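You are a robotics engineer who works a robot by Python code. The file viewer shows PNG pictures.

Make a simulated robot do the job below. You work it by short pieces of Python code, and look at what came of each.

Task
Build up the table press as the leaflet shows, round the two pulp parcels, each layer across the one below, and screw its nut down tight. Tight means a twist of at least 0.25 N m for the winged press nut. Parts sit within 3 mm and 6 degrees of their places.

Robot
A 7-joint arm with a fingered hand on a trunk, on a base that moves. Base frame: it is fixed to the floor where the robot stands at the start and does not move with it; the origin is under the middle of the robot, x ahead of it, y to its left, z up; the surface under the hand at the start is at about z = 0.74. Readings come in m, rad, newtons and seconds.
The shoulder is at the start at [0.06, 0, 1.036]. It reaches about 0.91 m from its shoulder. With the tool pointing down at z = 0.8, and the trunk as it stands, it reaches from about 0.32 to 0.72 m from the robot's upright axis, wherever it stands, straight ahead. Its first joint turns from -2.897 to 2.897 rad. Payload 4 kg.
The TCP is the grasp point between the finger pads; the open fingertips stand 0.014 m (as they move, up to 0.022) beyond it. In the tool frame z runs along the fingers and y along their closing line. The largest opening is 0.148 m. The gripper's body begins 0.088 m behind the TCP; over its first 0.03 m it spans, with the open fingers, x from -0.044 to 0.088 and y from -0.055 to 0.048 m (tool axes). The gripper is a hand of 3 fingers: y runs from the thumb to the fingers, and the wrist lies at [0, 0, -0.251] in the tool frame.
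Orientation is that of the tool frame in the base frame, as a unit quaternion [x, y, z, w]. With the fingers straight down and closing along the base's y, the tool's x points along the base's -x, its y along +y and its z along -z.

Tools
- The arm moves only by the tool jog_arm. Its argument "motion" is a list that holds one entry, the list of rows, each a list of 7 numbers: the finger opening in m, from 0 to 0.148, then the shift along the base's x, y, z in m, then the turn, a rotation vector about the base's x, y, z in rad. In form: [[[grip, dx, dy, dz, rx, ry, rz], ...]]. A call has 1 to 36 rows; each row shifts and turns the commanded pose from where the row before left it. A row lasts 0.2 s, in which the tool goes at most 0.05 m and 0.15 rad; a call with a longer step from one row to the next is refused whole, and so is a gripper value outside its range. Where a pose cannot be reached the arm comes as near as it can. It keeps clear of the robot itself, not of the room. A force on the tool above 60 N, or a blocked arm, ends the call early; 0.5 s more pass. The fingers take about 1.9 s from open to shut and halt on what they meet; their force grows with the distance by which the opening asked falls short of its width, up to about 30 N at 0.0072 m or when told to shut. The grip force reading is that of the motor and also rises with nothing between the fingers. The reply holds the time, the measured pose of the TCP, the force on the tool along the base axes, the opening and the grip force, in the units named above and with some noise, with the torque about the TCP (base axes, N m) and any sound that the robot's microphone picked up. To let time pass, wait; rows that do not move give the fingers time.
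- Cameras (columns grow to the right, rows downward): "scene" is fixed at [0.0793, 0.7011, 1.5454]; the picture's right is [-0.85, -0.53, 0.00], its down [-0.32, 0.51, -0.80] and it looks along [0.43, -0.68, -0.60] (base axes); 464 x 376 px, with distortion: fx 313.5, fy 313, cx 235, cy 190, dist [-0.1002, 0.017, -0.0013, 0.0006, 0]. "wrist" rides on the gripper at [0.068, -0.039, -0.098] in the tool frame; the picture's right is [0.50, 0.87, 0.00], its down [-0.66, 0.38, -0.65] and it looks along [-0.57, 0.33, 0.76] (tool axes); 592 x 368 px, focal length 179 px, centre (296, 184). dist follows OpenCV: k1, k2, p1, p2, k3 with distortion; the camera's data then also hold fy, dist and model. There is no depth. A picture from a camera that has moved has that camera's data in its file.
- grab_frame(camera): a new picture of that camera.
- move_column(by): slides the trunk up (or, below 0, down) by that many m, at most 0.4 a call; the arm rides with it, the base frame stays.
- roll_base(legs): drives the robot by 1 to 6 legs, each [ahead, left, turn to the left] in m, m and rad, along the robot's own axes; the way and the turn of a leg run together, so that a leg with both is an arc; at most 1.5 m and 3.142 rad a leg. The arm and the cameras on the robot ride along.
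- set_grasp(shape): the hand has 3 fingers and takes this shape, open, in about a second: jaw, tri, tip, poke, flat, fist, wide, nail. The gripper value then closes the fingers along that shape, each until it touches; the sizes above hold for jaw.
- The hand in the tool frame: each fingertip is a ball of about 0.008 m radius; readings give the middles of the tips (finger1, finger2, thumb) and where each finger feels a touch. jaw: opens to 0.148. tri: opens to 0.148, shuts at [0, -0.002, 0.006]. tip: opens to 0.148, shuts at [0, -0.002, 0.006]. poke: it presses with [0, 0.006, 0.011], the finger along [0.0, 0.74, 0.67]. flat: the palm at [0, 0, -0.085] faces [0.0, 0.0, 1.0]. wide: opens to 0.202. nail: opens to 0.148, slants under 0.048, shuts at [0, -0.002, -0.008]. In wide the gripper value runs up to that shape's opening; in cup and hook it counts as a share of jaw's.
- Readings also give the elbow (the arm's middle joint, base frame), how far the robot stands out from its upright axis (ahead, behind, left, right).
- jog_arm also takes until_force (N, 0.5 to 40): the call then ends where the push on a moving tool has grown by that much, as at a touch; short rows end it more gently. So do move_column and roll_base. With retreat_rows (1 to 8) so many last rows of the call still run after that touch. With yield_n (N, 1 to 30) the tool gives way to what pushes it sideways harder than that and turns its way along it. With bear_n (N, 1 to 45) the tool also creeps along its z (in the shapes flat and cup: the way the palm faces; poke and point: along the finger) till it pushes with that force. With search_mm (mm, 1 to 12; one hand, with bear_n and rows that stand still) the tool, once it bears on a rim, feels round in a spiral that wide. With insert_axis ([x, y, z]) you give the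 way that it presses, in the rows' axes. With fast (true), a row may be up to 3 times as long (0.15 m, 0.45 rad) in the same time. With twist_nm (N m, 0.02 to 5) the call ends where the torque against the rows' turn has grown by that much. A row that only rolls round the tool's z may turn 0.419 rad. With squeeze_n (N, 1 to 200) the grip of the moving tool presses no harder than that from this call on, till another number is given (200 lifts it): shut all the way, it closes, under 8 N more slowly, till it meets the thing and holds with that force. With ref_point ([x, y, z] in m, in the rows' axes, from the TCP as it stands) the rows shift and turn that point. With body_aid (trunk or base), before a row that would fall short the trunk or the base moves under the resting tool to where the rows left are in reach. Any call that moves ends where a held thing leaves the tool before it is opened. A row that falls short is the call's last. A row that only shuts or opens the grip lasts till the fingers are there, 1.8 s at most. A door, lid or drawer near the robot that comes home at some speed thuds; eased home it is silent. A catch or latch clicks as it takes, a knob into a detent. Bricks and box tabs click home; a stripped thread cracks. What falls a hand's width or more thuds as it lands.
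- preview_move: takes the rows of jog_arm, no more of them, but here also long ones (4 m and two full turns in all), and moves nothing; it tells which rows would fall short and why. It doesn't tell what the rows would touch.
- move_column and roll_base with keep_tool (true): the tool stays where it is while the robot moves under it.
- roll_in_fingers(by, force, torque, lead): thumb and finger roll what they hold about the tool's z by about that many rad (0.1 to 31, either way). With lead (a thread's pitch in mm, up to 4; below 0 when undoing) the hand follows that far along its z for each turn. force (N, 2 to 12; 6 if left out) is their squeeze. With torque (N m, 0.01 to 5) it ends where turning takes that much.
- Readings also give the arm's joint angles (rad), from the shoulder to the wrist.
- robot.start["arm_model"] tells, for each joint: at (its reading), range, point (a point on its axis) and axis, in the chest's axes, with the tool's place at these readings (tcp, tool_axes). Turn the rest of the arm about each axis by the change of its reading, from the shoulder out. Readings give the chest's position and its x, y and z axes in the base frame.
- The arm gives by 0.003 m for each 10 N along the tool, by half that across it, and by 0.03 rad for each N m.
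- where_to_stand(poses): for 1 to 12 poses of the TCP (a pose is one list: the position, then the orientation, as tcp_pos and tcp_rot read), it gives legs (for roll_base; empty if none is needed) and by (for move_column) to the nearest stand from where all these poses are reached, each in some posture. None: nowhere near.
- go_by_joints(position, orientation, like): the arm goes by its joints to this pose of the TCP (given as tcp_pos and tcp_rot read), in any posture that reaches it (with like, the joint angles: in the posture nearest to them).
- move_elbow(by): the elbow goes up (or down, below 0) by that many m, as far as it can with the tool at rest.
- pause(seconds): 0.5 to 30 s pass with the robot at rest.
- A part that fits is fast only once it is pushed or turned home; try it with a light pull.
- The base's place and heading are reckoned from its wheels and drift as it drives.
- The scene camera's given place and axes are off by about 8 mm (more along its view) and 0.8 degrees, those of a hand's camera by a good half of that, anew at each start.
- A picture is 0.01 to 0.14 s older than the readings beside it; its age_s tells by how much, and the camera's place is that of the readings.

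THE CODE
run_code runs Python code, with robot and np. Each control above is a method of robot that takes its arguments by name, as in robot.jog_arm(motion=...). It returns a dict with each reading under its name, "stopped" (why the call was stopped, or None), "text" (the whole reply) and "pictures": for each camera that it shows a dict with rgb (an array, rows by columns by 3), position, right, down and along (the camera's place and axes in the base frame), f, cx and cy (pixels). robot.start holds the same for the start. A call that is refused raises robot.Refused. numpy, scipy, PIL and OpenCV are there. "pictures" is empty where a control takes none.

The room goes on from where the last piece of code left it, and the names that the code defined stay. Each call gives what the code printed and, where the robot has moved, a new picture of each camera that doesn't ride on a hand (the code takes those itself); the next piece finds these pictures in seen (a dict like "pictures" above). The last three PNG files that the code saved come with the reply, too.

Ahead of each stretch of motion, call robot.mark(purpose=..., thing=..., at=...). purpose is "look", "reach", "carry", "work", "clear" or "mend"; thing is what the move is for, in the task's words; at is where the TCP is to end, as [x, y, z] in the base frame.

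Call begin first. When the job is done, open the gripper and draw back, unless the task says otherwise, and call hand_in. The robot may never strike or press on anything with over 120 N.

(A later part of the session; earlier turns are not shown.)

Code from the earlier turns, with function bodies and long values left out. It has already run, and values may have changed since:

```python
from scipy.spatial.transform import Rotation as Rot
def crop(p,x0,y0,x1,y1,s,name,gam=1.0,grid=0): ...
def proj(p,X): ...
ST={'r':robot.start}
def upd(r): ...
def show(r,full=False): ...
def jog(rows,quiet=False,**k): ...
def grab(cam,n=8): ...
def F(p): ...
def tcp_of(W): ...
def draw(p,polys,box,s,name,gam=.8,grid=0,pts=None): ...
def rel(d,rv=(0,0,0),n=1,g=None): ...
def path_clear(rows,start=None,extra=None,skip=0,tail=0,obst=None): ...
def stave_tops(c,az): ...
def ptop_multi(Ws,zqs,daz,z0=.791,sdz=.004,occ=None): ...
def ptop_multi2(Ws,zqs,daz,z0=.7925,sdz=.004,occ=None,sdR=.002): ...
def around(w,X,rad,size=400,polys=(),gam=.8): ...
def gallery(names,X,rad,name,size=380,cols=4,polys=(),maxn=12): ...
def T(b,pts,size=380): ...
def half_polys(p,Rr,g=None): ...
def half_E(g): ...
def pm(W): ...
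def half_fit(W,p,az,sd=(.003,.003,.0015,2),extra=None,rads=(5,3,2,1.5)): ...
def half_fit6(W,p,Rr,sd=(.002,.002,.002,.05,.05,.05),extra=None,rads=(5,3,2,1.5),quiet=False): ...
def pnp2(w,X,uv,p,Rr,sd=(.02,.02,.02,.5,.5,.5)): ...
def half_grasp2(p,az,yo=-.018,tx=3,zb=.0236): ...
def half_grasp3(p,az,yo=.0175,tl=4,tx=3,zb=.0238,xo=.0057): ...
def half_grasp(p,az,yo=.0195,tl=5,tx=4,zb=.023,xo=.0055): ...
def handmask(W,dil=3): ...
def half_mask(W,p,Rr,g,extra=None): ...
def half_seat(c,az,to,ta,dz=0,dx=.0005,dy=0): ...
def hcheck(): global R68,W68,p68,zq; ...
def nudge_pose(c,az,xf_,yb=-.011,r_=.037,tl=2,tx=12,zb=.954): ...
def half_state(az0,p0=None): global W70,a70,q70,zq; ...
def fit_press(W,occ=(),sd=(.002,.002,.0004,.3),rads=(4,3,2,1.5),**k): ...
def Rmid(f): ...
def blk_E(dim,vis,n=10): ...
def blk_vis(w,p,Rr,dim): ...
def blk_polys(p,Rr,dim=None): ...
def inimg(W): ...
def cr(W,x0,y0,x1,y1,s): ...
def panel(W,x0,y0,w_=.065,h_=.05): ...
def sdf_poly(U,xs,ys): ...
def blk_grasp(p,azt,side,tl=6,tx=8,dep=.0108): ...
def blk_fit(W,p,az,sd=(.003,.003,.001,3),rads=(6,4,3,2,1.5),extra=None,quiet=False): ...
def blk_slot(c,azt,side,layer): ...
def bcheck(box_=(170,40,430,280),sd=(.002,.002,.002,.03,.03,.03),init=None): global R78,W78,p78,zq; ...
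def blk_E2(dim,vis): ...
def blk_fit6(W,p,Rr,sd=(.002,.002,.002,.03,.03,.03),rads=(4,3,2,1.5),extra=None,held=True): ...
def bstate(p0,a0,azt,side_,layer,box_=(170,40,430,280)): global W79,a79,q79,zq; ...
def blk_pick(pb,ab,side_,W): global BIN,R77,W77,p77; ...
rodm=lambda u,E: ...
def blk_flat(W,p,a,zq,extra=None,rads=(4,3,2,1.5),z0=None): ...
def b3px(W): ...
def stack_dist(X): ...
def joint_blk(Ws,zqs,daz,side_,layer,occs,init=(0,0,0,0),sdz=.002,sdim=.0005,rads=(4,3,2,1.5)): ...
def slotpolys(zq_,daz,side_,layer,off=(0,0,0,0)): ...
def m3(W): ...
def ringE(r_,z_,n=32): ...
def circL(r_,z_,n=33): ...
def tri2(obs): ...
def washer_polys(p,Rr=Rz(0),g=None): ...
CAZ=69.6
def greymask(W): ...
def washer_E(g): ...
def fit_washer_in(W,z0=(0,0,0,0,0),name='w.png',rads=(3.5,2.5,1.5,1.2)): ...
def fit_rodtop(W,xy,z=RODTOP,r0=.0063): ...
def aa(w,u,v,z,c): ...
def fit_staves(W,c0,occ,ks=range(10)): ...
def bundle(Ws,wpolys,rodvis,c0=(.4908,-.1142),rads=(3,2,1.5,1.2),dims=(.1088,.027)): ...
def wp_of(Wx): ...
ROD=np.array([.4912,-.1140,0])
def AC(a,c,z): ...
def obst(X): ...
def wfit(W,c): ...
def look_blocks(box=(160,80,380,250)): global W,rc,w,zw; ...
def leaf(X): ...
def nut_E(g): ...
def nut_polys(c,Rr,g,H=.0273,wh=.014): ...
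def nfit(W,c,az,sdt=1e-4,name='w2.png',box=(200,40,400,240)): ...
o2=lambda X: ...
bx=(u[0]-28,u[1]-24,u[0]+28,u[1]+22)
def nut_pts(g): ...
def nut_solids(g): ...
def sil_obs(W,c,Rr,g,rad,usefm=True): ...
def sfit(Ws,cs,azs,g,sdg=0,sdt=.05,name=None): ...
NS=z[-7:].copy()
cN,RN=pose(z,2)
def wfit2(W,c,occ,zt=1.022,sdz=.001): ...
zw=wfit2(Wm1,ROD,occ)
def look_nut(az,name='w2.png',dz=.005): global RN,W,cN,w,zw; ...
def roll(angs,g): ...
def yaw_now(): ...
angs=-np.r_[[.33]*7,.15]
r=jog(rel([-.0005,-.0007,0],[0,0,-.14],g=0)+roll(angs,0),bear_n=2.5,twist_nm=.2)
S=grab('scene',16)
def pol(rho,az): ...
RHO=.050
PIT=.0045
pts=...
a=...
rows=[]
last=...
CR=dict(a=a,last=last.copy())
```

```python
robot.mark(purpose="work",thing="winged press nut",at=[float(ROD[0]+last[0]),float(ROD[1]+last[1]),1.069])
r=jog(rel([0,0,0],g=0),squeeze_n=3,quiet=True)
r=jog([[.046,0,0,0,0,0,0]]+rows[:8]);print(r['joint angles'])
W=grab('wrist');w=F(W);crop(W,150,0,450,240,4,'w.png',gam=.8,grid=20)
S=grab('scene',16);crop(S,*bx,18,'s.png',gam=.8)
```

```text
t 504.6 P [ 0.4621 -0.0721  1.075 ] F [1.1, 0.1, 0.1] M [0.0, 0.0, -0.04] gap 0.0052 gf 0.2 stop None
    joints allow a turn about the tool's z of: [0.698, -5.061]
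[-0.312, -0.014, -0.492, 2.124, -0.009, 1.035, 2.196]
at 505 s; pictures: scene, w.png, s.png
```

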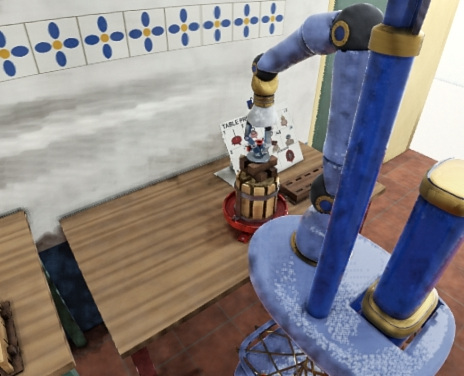

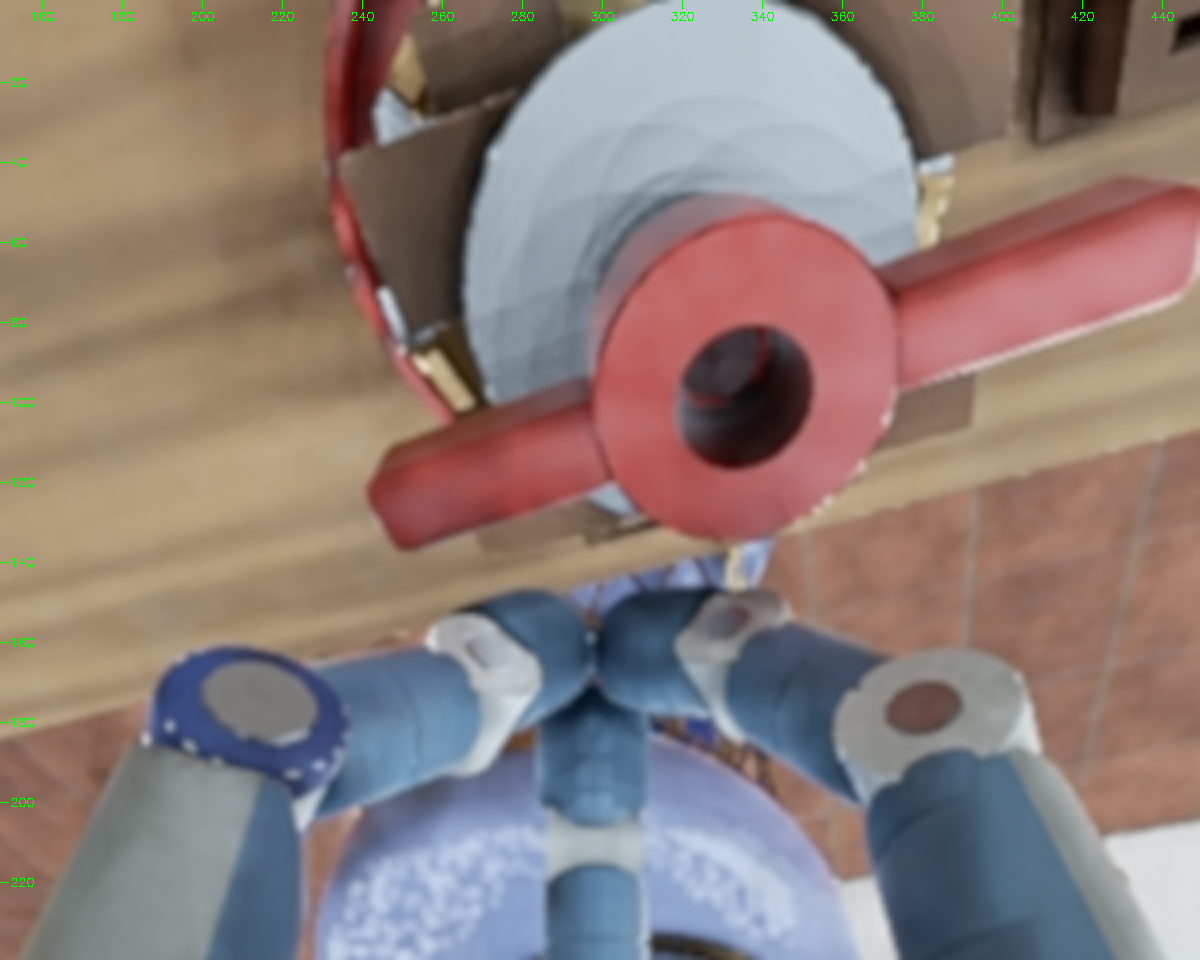

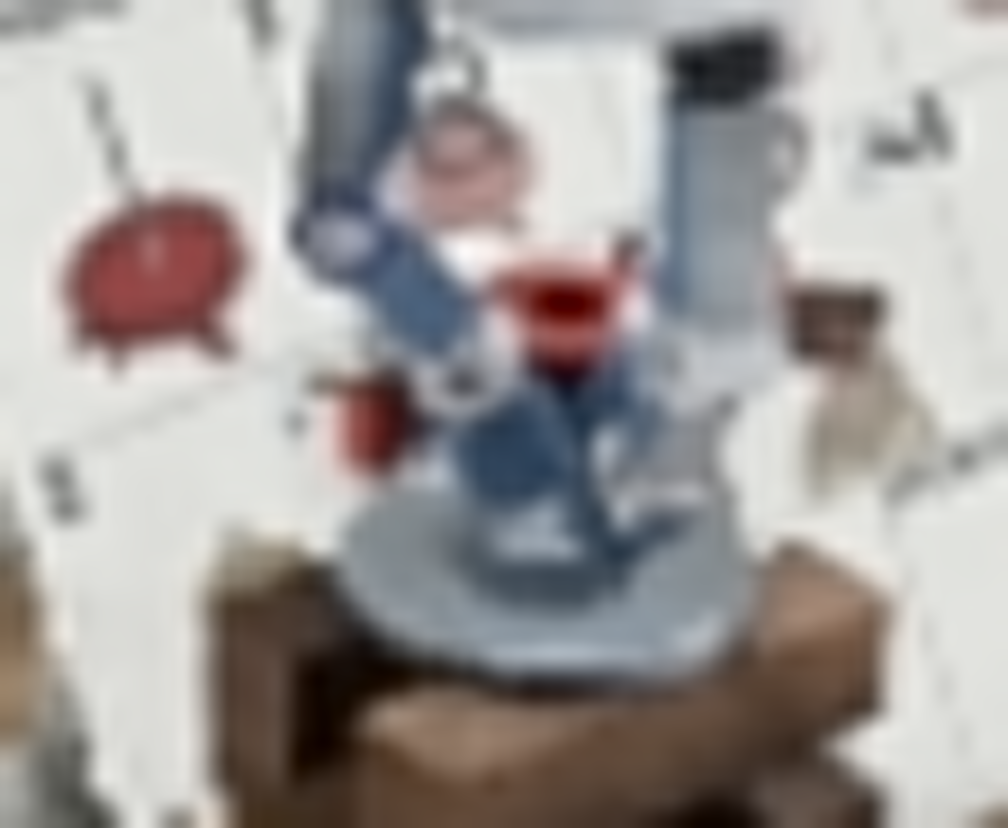

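```python
def look2(az,zt,name='w2.png',box=None):
    global W,w,cN,RN,zw
    W=grab('wrist');w=F(W)
    z,pose=sfit([W],[np.array([.490,-.1138,zt])],[az],NS,sdt=.01);cN,RN=pose(z,0)
    z,pose=sfit([W],[cN],[z[3]],NS,sdt=.01);cN,RN=pose(z,0)
    zw=wfit2(W,cN,[[cN+RN.apply(s_)] for s_ in nut_solids(NS)]);print('gap to washer',round(cN[2]-NS[4]-zw[2]-.0108,4),'tcp-nut',tcp_of(W)[0]-cN)
    u=proj(w,(cN-[0,0,.025])[None])[0].astype(int);x0=int(np.clip(u[0]-130,0,332));y0=int(np.clip(u[1]-100,0,168))
    draw(w,nut_polys(cN,RN,[*NS[:4],NS[6]],H=NS[4],wh=NS[5])[:4]+[np.array([*zw[:2],0])+circL(.0398,zw[2],60)],box or (x0,y0,x0+260,y0+200),4,name,gam=.8)
    return z[3]
az=look2(71,1.074)
```

```text
top [ 0.4881 -0.1144  1.0749] in tool [ 0.0481 -0.0067  0.0002] bottom in tool [ 0.0482 -0.0068  0.0291] az 72.8 tilt [-0.14 -0.09] +- [0.25 0.25] n 121
top [ 0.4881 -0.1144  1.0749] in tool [ 0.0481 -0.0067  0.0002] bottom in tool [ 0.0482 -0.0068  0.0291] az 72.8 tilt [-0.13 -0.09] +- [0.25 0.25] n 121
fit [ 0.4891 -0.114   1.0215] 
  sd [0.0001 0.0001 0.0005] n [40] med 0.27
gap to washer 0.0138 tcp-nut [-0.0259  0.0411  0.0004]
at 505 s; pictures: w2.png
```

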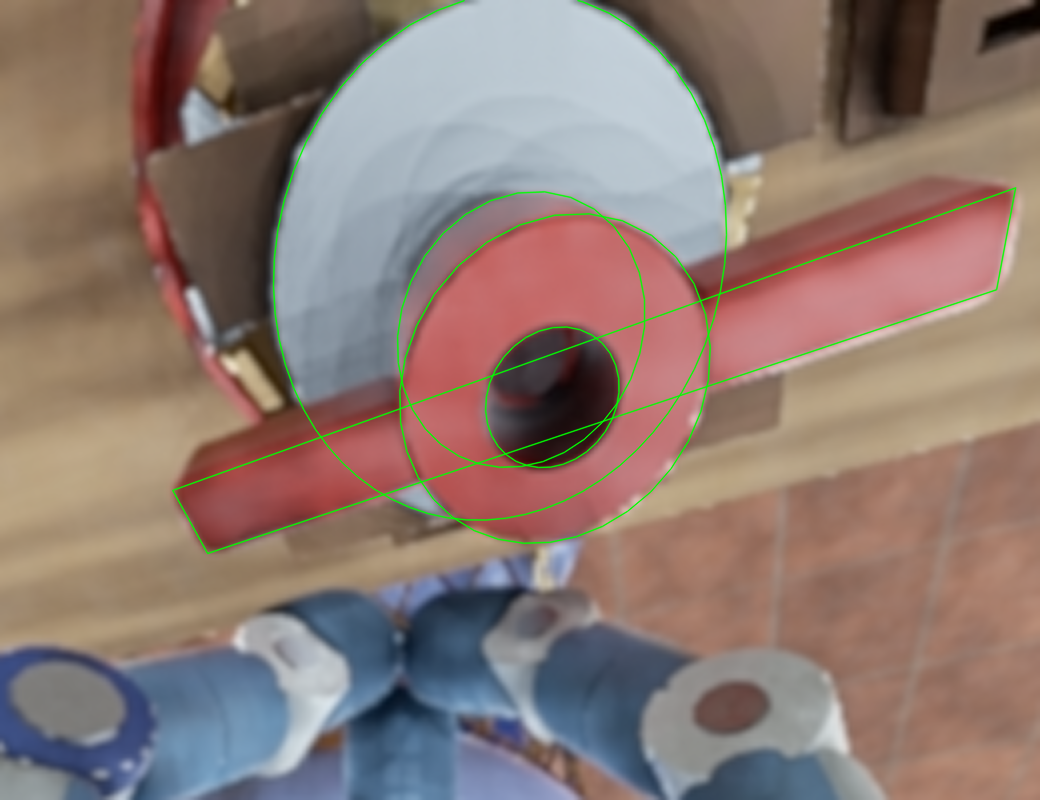

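```python
rr=[list(x) for x in rows[8:]]
for k in range(3): rr[k][1]-=.0003;rr[k][2]+=.0002
r=jog(rr);print(r['joint angles'])
az=look2(73-423,1.069)
S=grab('scene',16);crop(S,*bx,18,'s.png',gam=.8)
```

```text
t 509.1 P [ 0.5261 -0.0774  1.07  ] F [-1.2, 0.1, 0.7] M [0.01, -0.02, 0.0] gap 0.0024 gf 0.1 stop None
    touch: [-, [-0.0247, 0.01, 0.0001], -]
    joints allow a turn about the tool's z of: [4.712, -2.269]
[-0.077, 0.157, -0.209, 1.941, 0.035, 1.051, -0.675]
top [ 0.4904 -0.114   1.0698] in tool [-0.0299 -0.0411  0.0006] bottom in tool [-0.0304 -0.0413  0.0294] az -351.0 tilt [-0.99  0.31] +- [0.64 0.57] n 65
top [ 0.4904 -0.114   1.0698] in tool [-0.0298 -0.0411  0.0006] bottom in tool [-0.0303 -0.0412  0.0294] az -351.2 tilt [-1.03  0.43] +- [0.64 0.59] n 66
fit [ 0.4912 -0.1127  1.0227] 
  sd [0.0001 0.0003 0.0006] n [53] med 0.31
gap to washer 0.0075 tcp-nut [0.0351 0.0367 0.0004]
at 509 s; pictures: scene, w2.png, s.png
```

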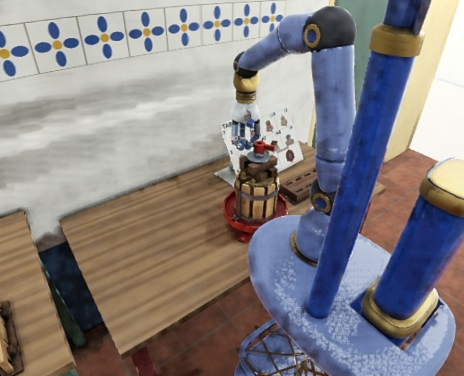

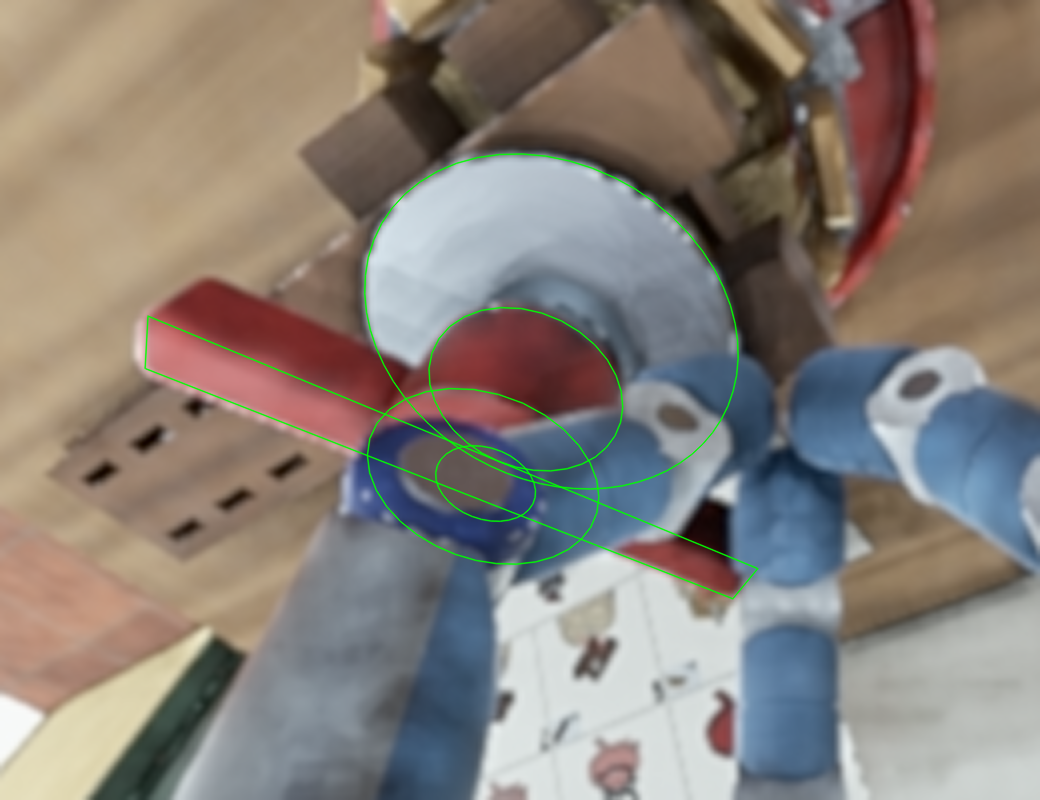

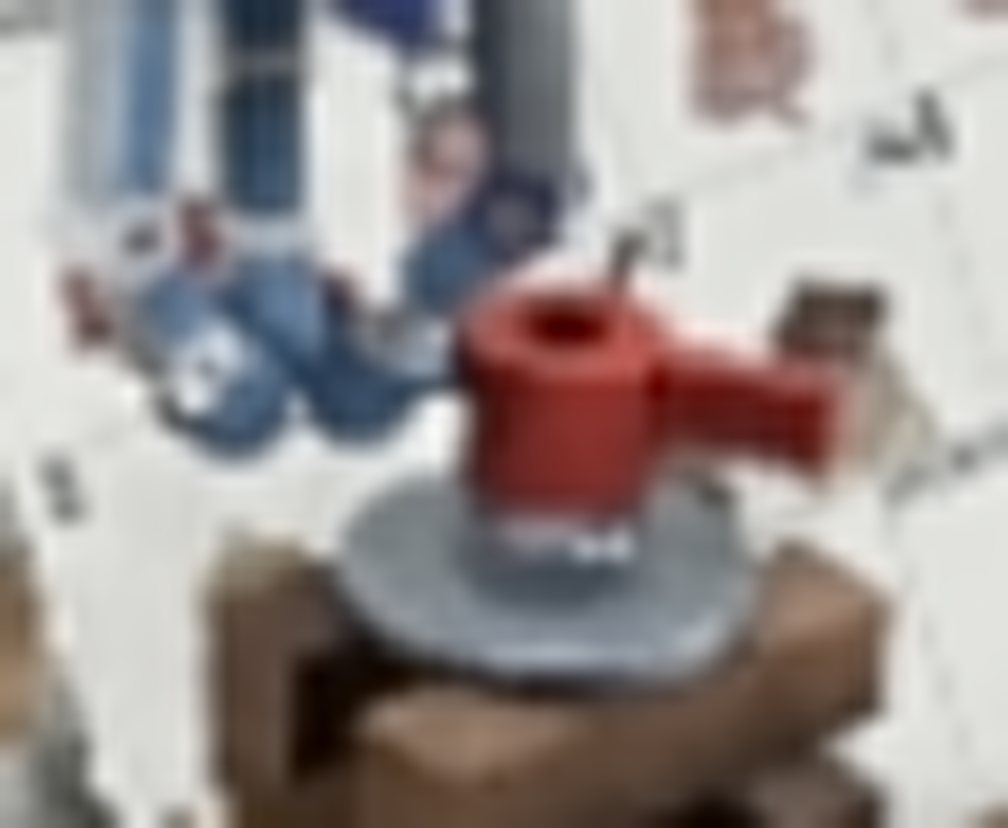

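```python
a=CR['a'];last=CR['last'].copy();z0_=last[2];a0=a;pts=[]
for da in [12,20]+[24]*17+[14,6]:
    a-=da;pts.append([pol(RHO,a)+[0,0,z0_-.0043*(a0-a)/360],.004])
zt=pts[-1][0][2]
tail=[[pol(RHO,a+4)+[0,0,zt+.010],.004],[pol(.042,a+5)+[0,0,zt+.020],.012],[pol(.026,a+5)+[0,0,zt+.022],.028],[pol(.009,a+5)+[0,0,zt+.022],.043],[np.array([0,0,zt+.021]),.056]]
pts+=tail
tot=np.radians(29-yaw_now()+0);tot=(tot+np.pi)%(2*np.pi)-np.pi;print('yaw',yaw_now(),'rewind',np.degrees(tot),'orbit',a0-a)
rows=[]
for p_,g_ in pts: rows.append([g_,*map(float,p_-last),0,0,float(tot/len(pts))]);last=p_
print(len(rows),robot.preview_move(motion=[rows])['text'].split('\n')[0],path_clear(rows,obst=obst).min())
robot.mark(purpose="work",thing="winged press nut",at=[.490,-.114,1.085])
r=jog(rows);print(r['joint angles'],yaw_now())
az=look2(-351-460,1.0643)
S=grab('scene',16);crop(S,*bx,18,'s.png',gam=.8)
```

```text
yaw -79.61112150852871 rewind 108.6111215085287 orbit 460
26 every row is in reach 0.01945124889474388
t 514.8 P [ 0.4884 -0.113   1.086 ] F [-0.6, 0.0, -0.1] M [0.0, 0.01, 0.02] gap 0.0532 gf 0.1 stop None
    joints allow a turn about the tool's z of: [5.76, -0.349]
[0.225, 0.094, -0.024, 1.963, 0.009, 1.082, -2.681] 29.184028617663074
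top [ 0.4912 -0.1121  1.0638] in tool [-0.0019  0.0001  0.0225] bottom in tool [-0.0015  0.0002  0.0513] az -815.1 tilt [-0.03  0.53] +- [0.34 0.34] n 117
top [ 0.4912 -0.1121  1.0638] in tool [-0.0019  0.0001  0.0225] bottom in tool [-0.0015  0.0002  0.0513] az -815.1 tilt [-0.02  0.53] +- [0.34 0.34] n 117
fit [ 0.4917 -0.1131  1.0215] 
  sd [0.0001 0.0002 0.0006] n [36] med 0.25
gap to washer 0.0026 tcp-nut [-0.0017 -0.0011  0.0225]
at 515 s; pictures: scene, w2.png, s.png
```

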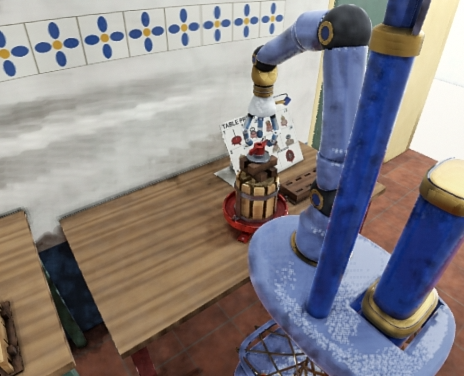

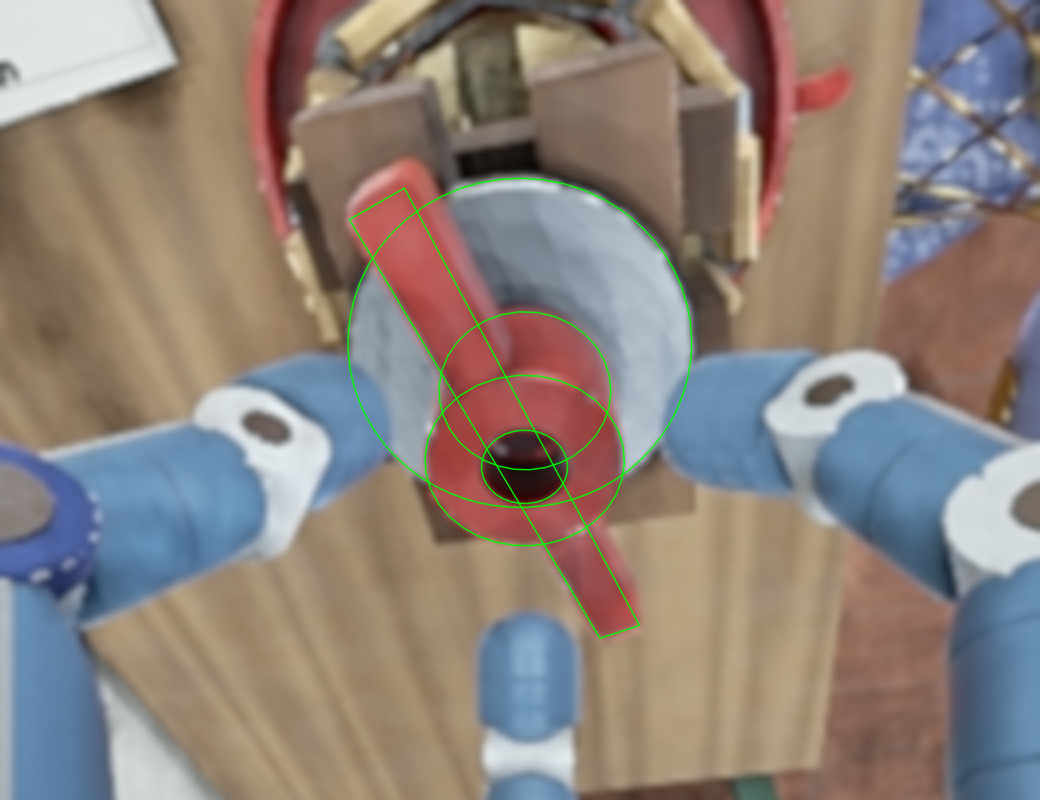

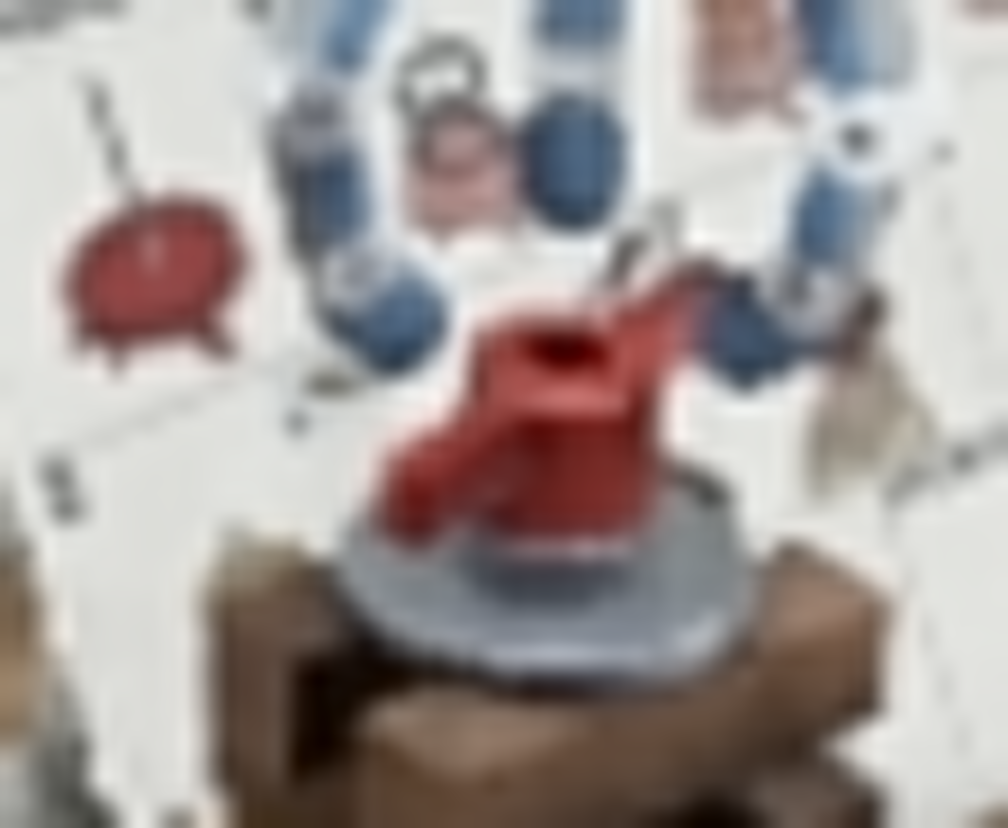

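```python
robot.mark(purpose="reach",thing="winged press nut",at=[.4905,-.1125,1.0585])
rows=rel([.0017,.0009,-.007],[0,0,np.radians(-4.2)],g=.056)+rel([0,0,-.014],g=.056)+rel([0,0,-.0063],g=.056)
r=jog(rows)
if not r['stopped']:
    r=jog(rel([0,0,0],n=2,g=0),squeeze_n=20);print(r['fingertips'],r['joint angles'])
az=look2(84.9,1.0638)
```

```text
t 515.8 P [ 0.4906 -0.1124  1.0575] F [-0.3, 0.3, 0.4] M [0.02, 0.0, 0.03] gap 0.0563 gf 0.1 stop None
    joints allow a turn about the tool's z of: [5.76, -0.349]
t 517.5 P [ 0.4908 -0.1119  1.0579] F [0.4, 1.1, 0.1] M [0.03, 0.01, -0.08] gap 0.0336 gf 13.6 stop None
    mean force: [0.25, 0.1, 0.15]
    touch: [[0.0193, 0.0075, 0.0064], [-0.013, 0.0089, 0.0065], [-0.0006, -0.0205, 0.006]]
    joints allow a turn about the tool's z of: [5.76, -0.349]
[[0.0235, 0.0125, 0.0061], [-0.0174, 0.0104, 0.0072], [0.0, -0.0258, 0.0061]] [0.216, 0.131, -0.024, 2.011, 0.01, 0.998, -2.601]
top [ 0.4889 -0.1131  1.0642] in tool [ 0.0019 -0.001  -0.0061] bottom in tool [ 0.0023 -0.001   0.0227] az 84.8 tilt [-0.11  0.6 ] +- [0.26 0.33] n 96
top [ 0.4889 -0.1131  1.0642] in tool [ 0.0019 -0.001  -0.0061] bottom in tool [ 0.0023 -0.001   0.0227] az 84.8 tilt [-0.12  0.59] +- [0.26 0.33] n 96
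fit [ 0.4898 -0.1132  1.0189] 
  sd [0.0001 0.0001 0.0007] n [30] med 0.19
gap to washer 0.0056 tcp-nut [ 0.0013  0.0018 -0.0061]
at 517 s; pictures: scene, w2.png
```

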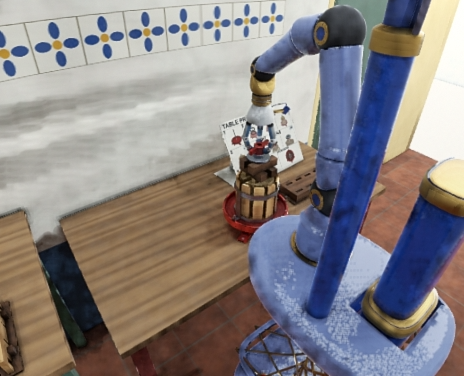

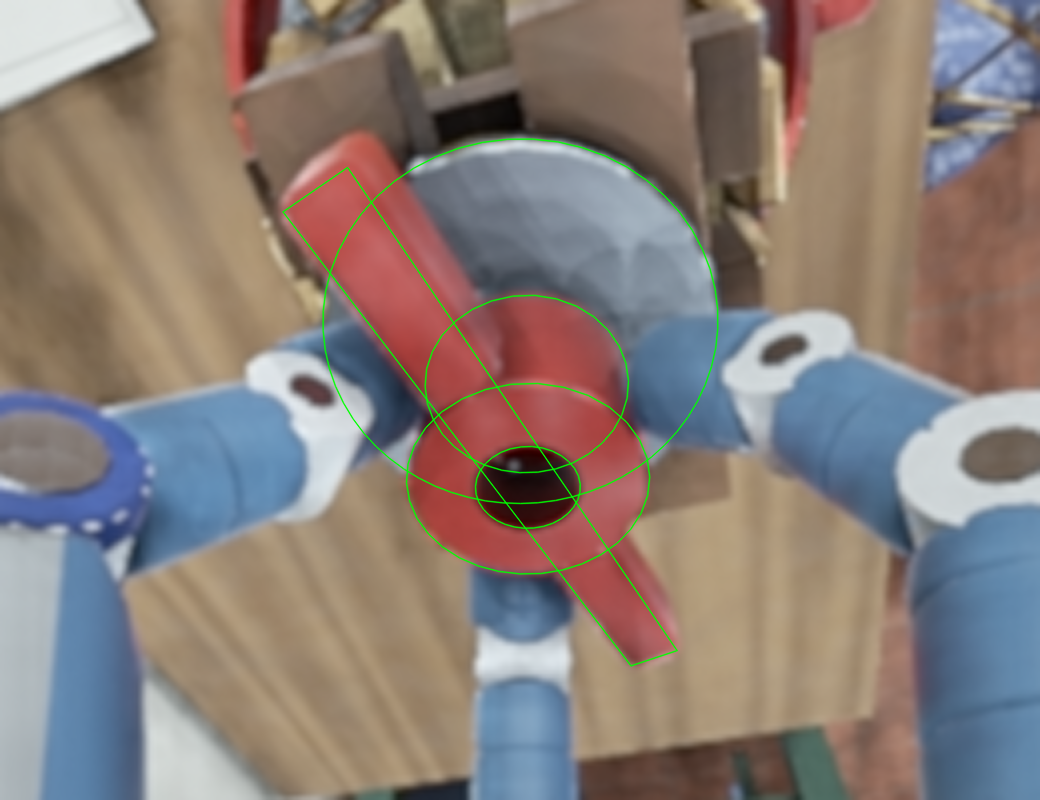

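```python
robot.mark(purpose="work",thing="winged press nut",at=[.4895,-.1135,1.055])
rows=rel([-.0010,-.0014,0],[0,0,-.12],g=0)+roll(-np.r_[[.25]*8,[.15]*21,.08],0)
r=jog(rows,bear_n=1.5,twist_nm=.15);print(r['fingertips'],r['joint angles'],yaw_now())
az=look2(yaw_now()+60,1.061)
S=grab('scene',16);crop(S,*bx,18,'s.png',gam=.8)
```

```text
t 523.5 P [ 0.4858 -0.1112  1.053 ] F [-5.0, 2.0, -0.4] M [0.0, 0.01, 0.11] gap 0.033 gf 19.9 stop stopped in row 27: the torque grew by the amount asked; the commanded pose is now the measured one
    touch: [[0.0186, 0.0079, 0.0053], [-0.0122, 0.0084, 0.0046], [-0.0004, -0.0195, 0.0046]]
    joints allow a turn about the tool's z of: [1.047, -5.061]
    stopped in row 27: the torque grew by the amount asked; the commanded pose is now the measured one
[[0.0222, 0.0112, 0.0051], [-0.0151, 0.0114, 0.0052], [0.0003, -0.0238, 0.0057]] [-0.126, 0.141, -0.403, 2.025, 0.072, 0.993, 1.995] -242.16327956318037
top [ 0.489  -0.1136  1.0618] in tool [ 0.0026 -0.0015 -0.008 ] bottom in tool [ 0.0029 -0.0016  0.0208] az -175.4 tilt [ 0.06 -0.3 ] +- [0.33 0.26] n 94
top [ 0.489  -0.1136  1.0618] in tool [ 0.0026 -0.0015 -0.008 ] bottom in tool [ 0.0029 -0.0016  0.0208] az -175.4 tilt [ 0.06 -0.29] +- [0.33 0.26] n 94
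fit [ 0.491  -0.1134  1.0222] 
  sd [0.0002 0.0001 0.0009] n [26] med 0.37
gap to washer -0.0001 tcp-nut [-0.0026  0.0017 -0.008 ]
at 523 s; pictures: scene, w2.png, s.png
```

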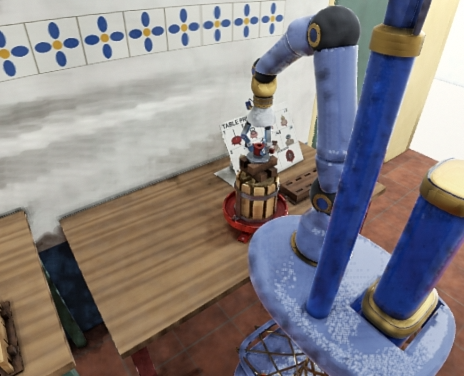

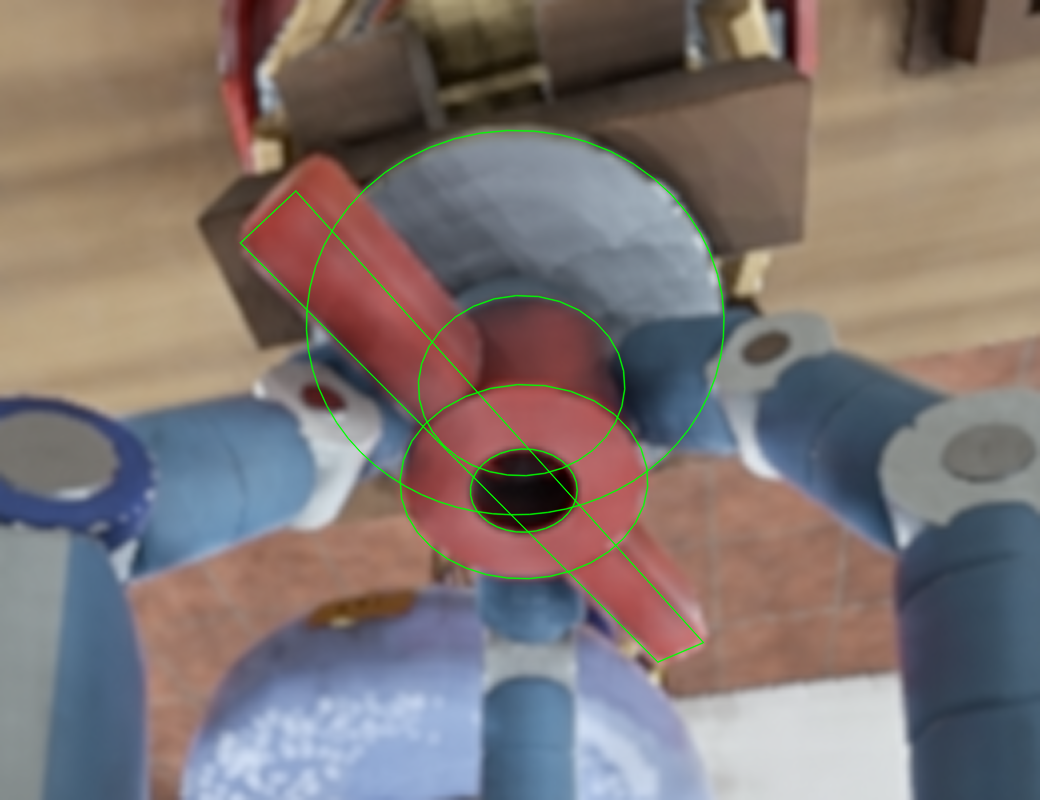

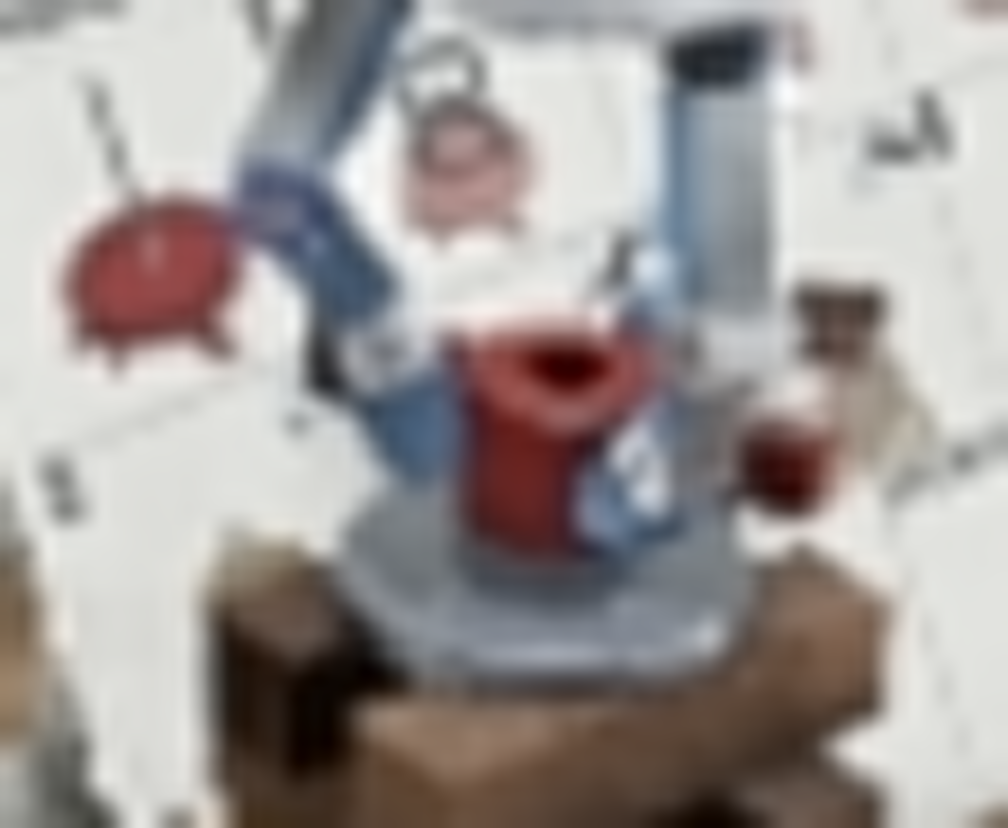

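```python
Wt0=W
rc=np.array([.4902,-.1135]);zz=np.array([*rc,.7955,CAZ])
draw(w,slotpolys(zz,0,1,1)[1:2]+slotpolys(zz,0,-1,1)[1:2]+slotpolys(zz,-90,1,0)[1:2]+slotpolys(zz,-90,-1,0)[1:2]+stave_tops(np.array([*rc,.7945]),CAZ),(195,0,395,170),6,'w.png',gam=.7,grid=10)
crop(w,195,0,395,170,6,'w2.png',gam=.7,grid=10)
r=upd(robot.pause(seconds=.5));show(r,True)
```

```text
t 524.0 P [ 0.486  -0.1112  1.053 ] F [-3.9, 2.9, 1.4] M [-0.01, -0.02, 0.15] gap 0.0335 gf 19.5 stop None
    clock: 524.0
    tcp_pos: [0.486, -0.1112, 1.053]
    tcp_rot: [0.857, -0.516, -0.003, -0.002]
    force: [-3.9, 2.9, 1.4]
    mean force: [-3.55, 3.19, 0.49]
    moment: [-0.01, -0.02, 0.15]
    finger_gap: 0.0335
    grasp_force: 19.5
    shape: jaw
    fingertips: [[0.0224, 0.013, 0.0049], [-0.0151, 0.0114, 0.0052], [0.0003, -0.0238, 0.0057]]
    touch: [[0.0188, 0.0081, 0.0055], [-0.0123, 0.0082, 0.0043], [0.0002, -0.0188, 0.0055]]
    joint angles: [-0.126, 0.143, -0.403, 2.023, 0.07, 0.995, 1.993]
    elbow: [0.2594, 0.063, 1.4519]
    trunk travel left (down, up): [-0.559, 0.031]
    robot x, y, heading: [0.1252, 0.1141, -0.344]
    stands out: [0.525, 0.316, 0.316, 0.31]
    chest position: [0.1237, 0.1146, 1.1235]
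    chest axes: [[0.9398, -0.3416, 0.0005], [0.3416, 0.9398, -0.0002], [-0.0003, 0.0004, 1.0]]
at 524 s; pictures: scene, w.png, w2.png
```

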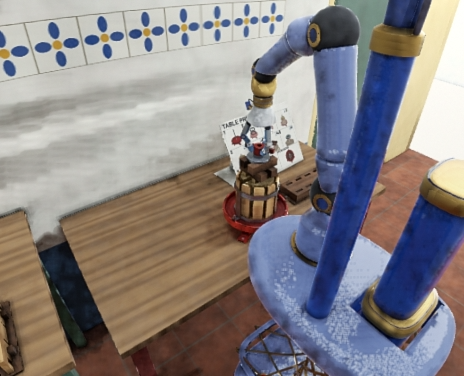

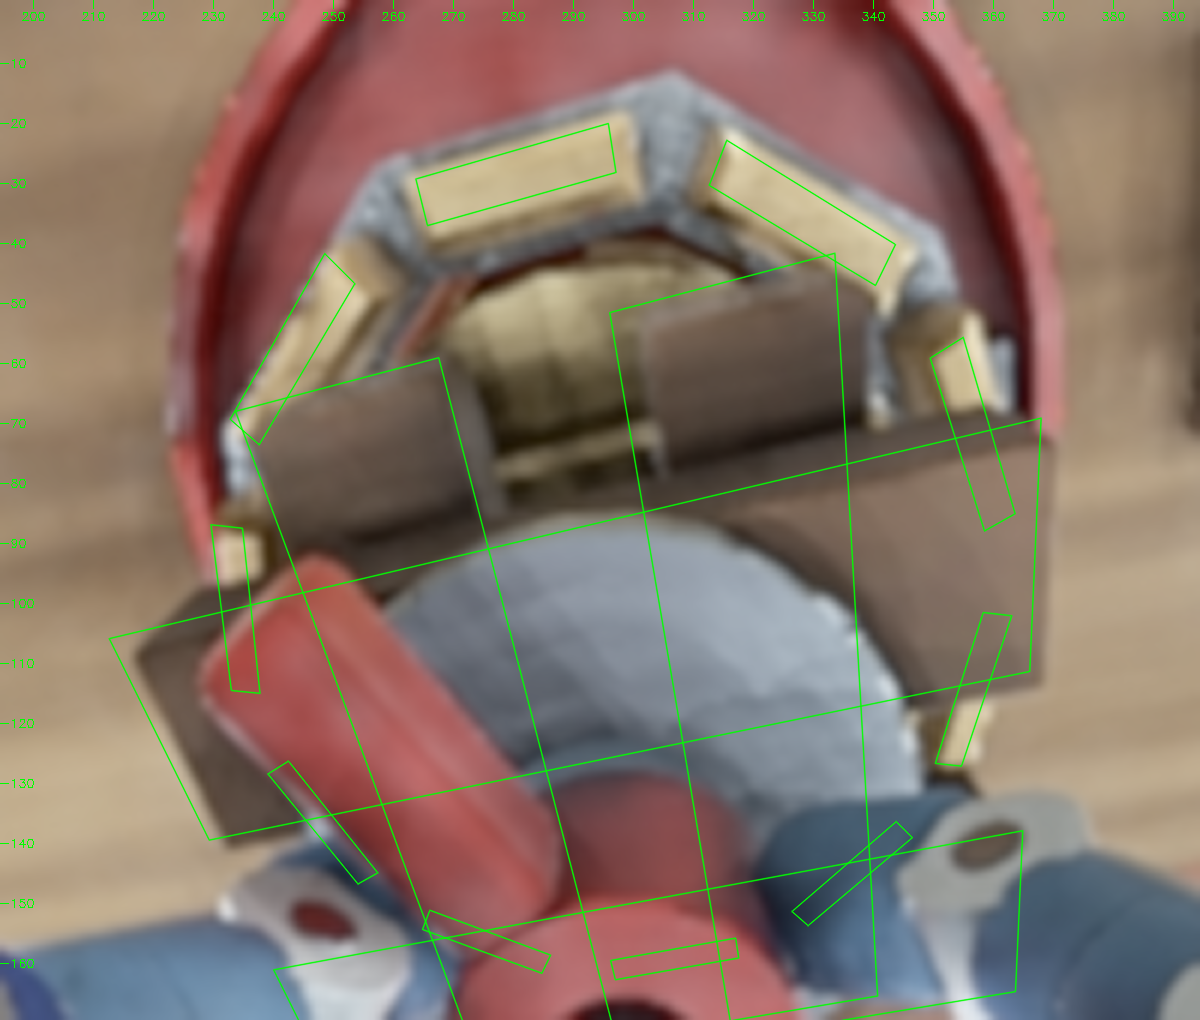

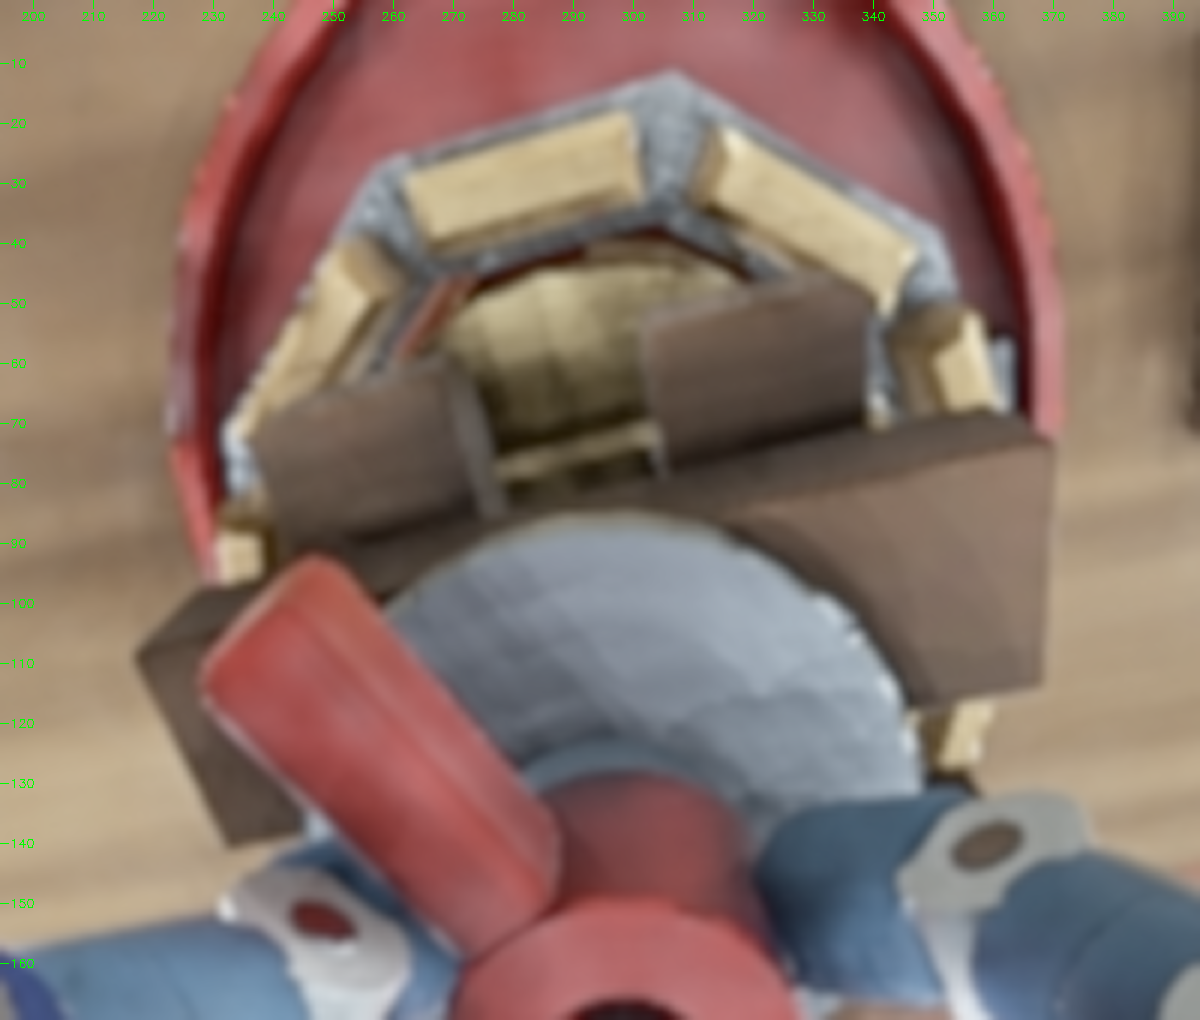

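```python
az_prev=az
r=jog(roll([-.04]*22,0),twist_nm=.28,squeeze_n=25);print(r['fingertips'],r['joint angles'],yaw_now())
az=look2(yaw_now()+68,1.061);print('nut turned',az_prev-az)
S=grab('scene',16);crop(S,*bx,18,'s.png',gam=.8)
```

```text
t 526.5 P [ 0.4863 -0.111   1.0539] F [-1.0, 0.1, 1.1] M [-0.01, -0.08, 0.38] gap 0.0335 gf 25.5 stop stopped in row 7: the torque grew by the amount asked; the commanded pose is now the measured one
    touch: [[0.018, 0.0084, 0.0047], [-0.0121, 0.0076, 0.0051], [-0.0002, -0.0192, 0.0054]]
    joints allow a turn about the tool's z of: [0.873, -5.236]
    stopped in row 7: the torque grew by the amount asked; the commanded pose is now the measured one
[[0.0224, 0.013, 0.0049], [-0.0151, 0.0114, 0.0052], [0.0003, -0.0238, 0.0057]] [-0.145, 0.141, -0.421, 2.026, 0.072, 0.993, 2.196] -253.5789048636429
top [ 0.489  -0.1136  1.0622] in tool [ 0.0027 -0.0015 -0.0081] bottom in tool [ 0.003  -0.0014  0.0207] az -185.3 tilt [-0.31  0.03] +- [0.33 0.34] n 82
top [ 0.489  -0.1136  1.0622] in tool [ 0.0027 -0.0015 -0.0081] bottom in tool [ 0.003  -0.0014  0.0207] az -185.3 tilt [-0.3   0.04] +- [0.33 0.34] n 82
fit [ 0.4911 -0.1135  1.0242] 
  sd [0.0003 0.0001 0.001 ] n [27] med 0.2
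gap to washer -0.0016 tcp-nut [-0.0022  0.0022 -0.0081]
nut turned 9.851624092780014
at 526 s; pictures: scene, w2.png, s.png
```

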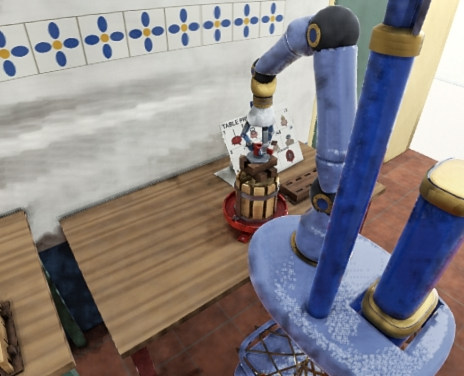

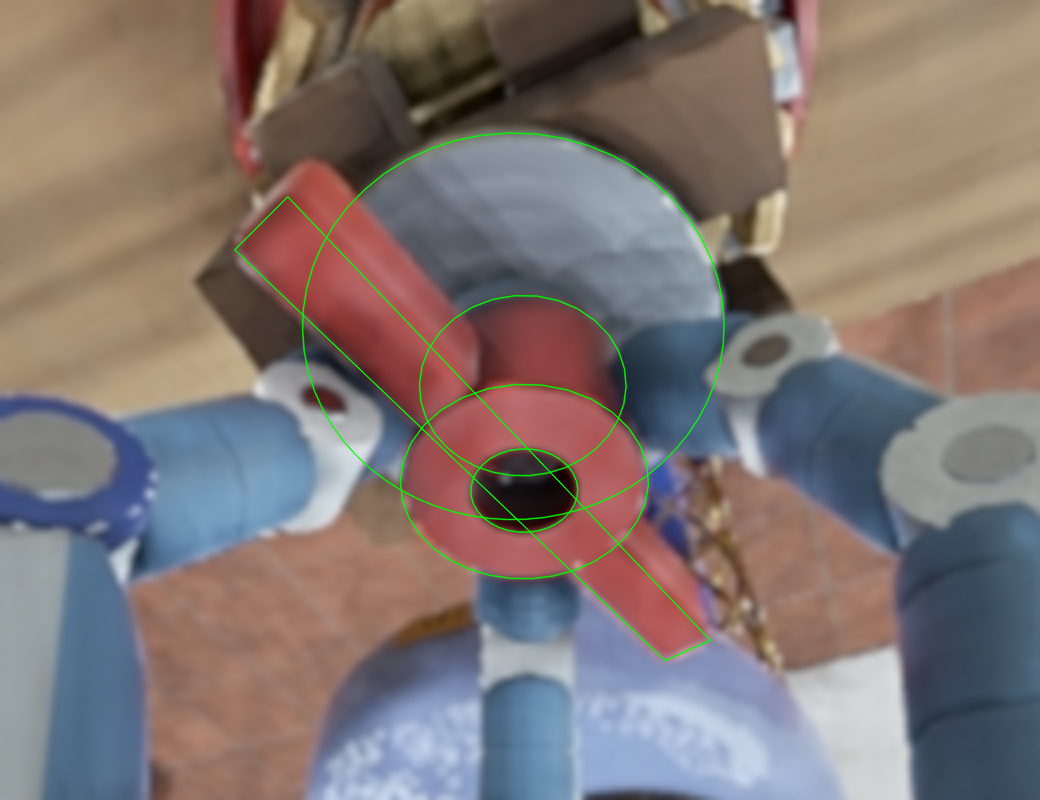

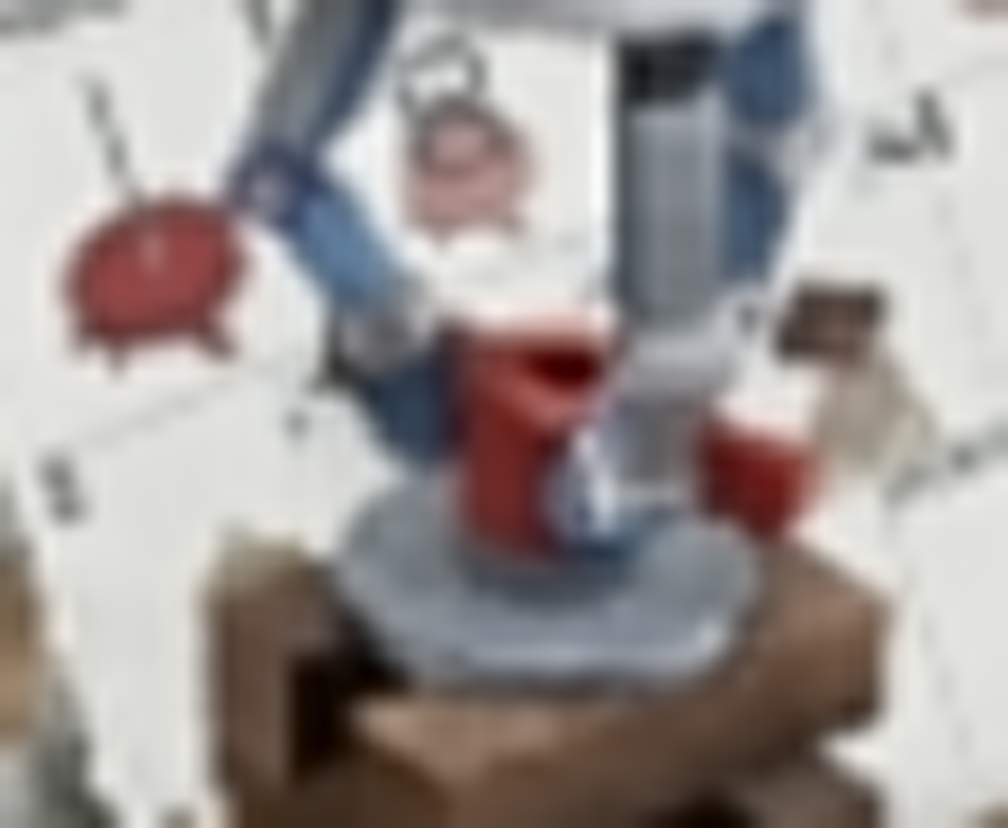

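```python
for k in range(3):
    r=upd(robot.pause(seconds=.5));print(r['clock'],r['moment'],r['force'],[l for l in r['text'].split('\n') if 'sound' in l or 'heard' in l])
```

```text
527.0 [0.01, 0.02, 0.42] [-2.7, 1.7, -0.1] []
527.5 [0.07, -0.01, 0.44] [-1.9, 1.4, -0.2] []
528.0 [0.02, 0.0, 0.4] [-1.9, 1.9, 0.0] []
at 528 s; pictures: scene
```

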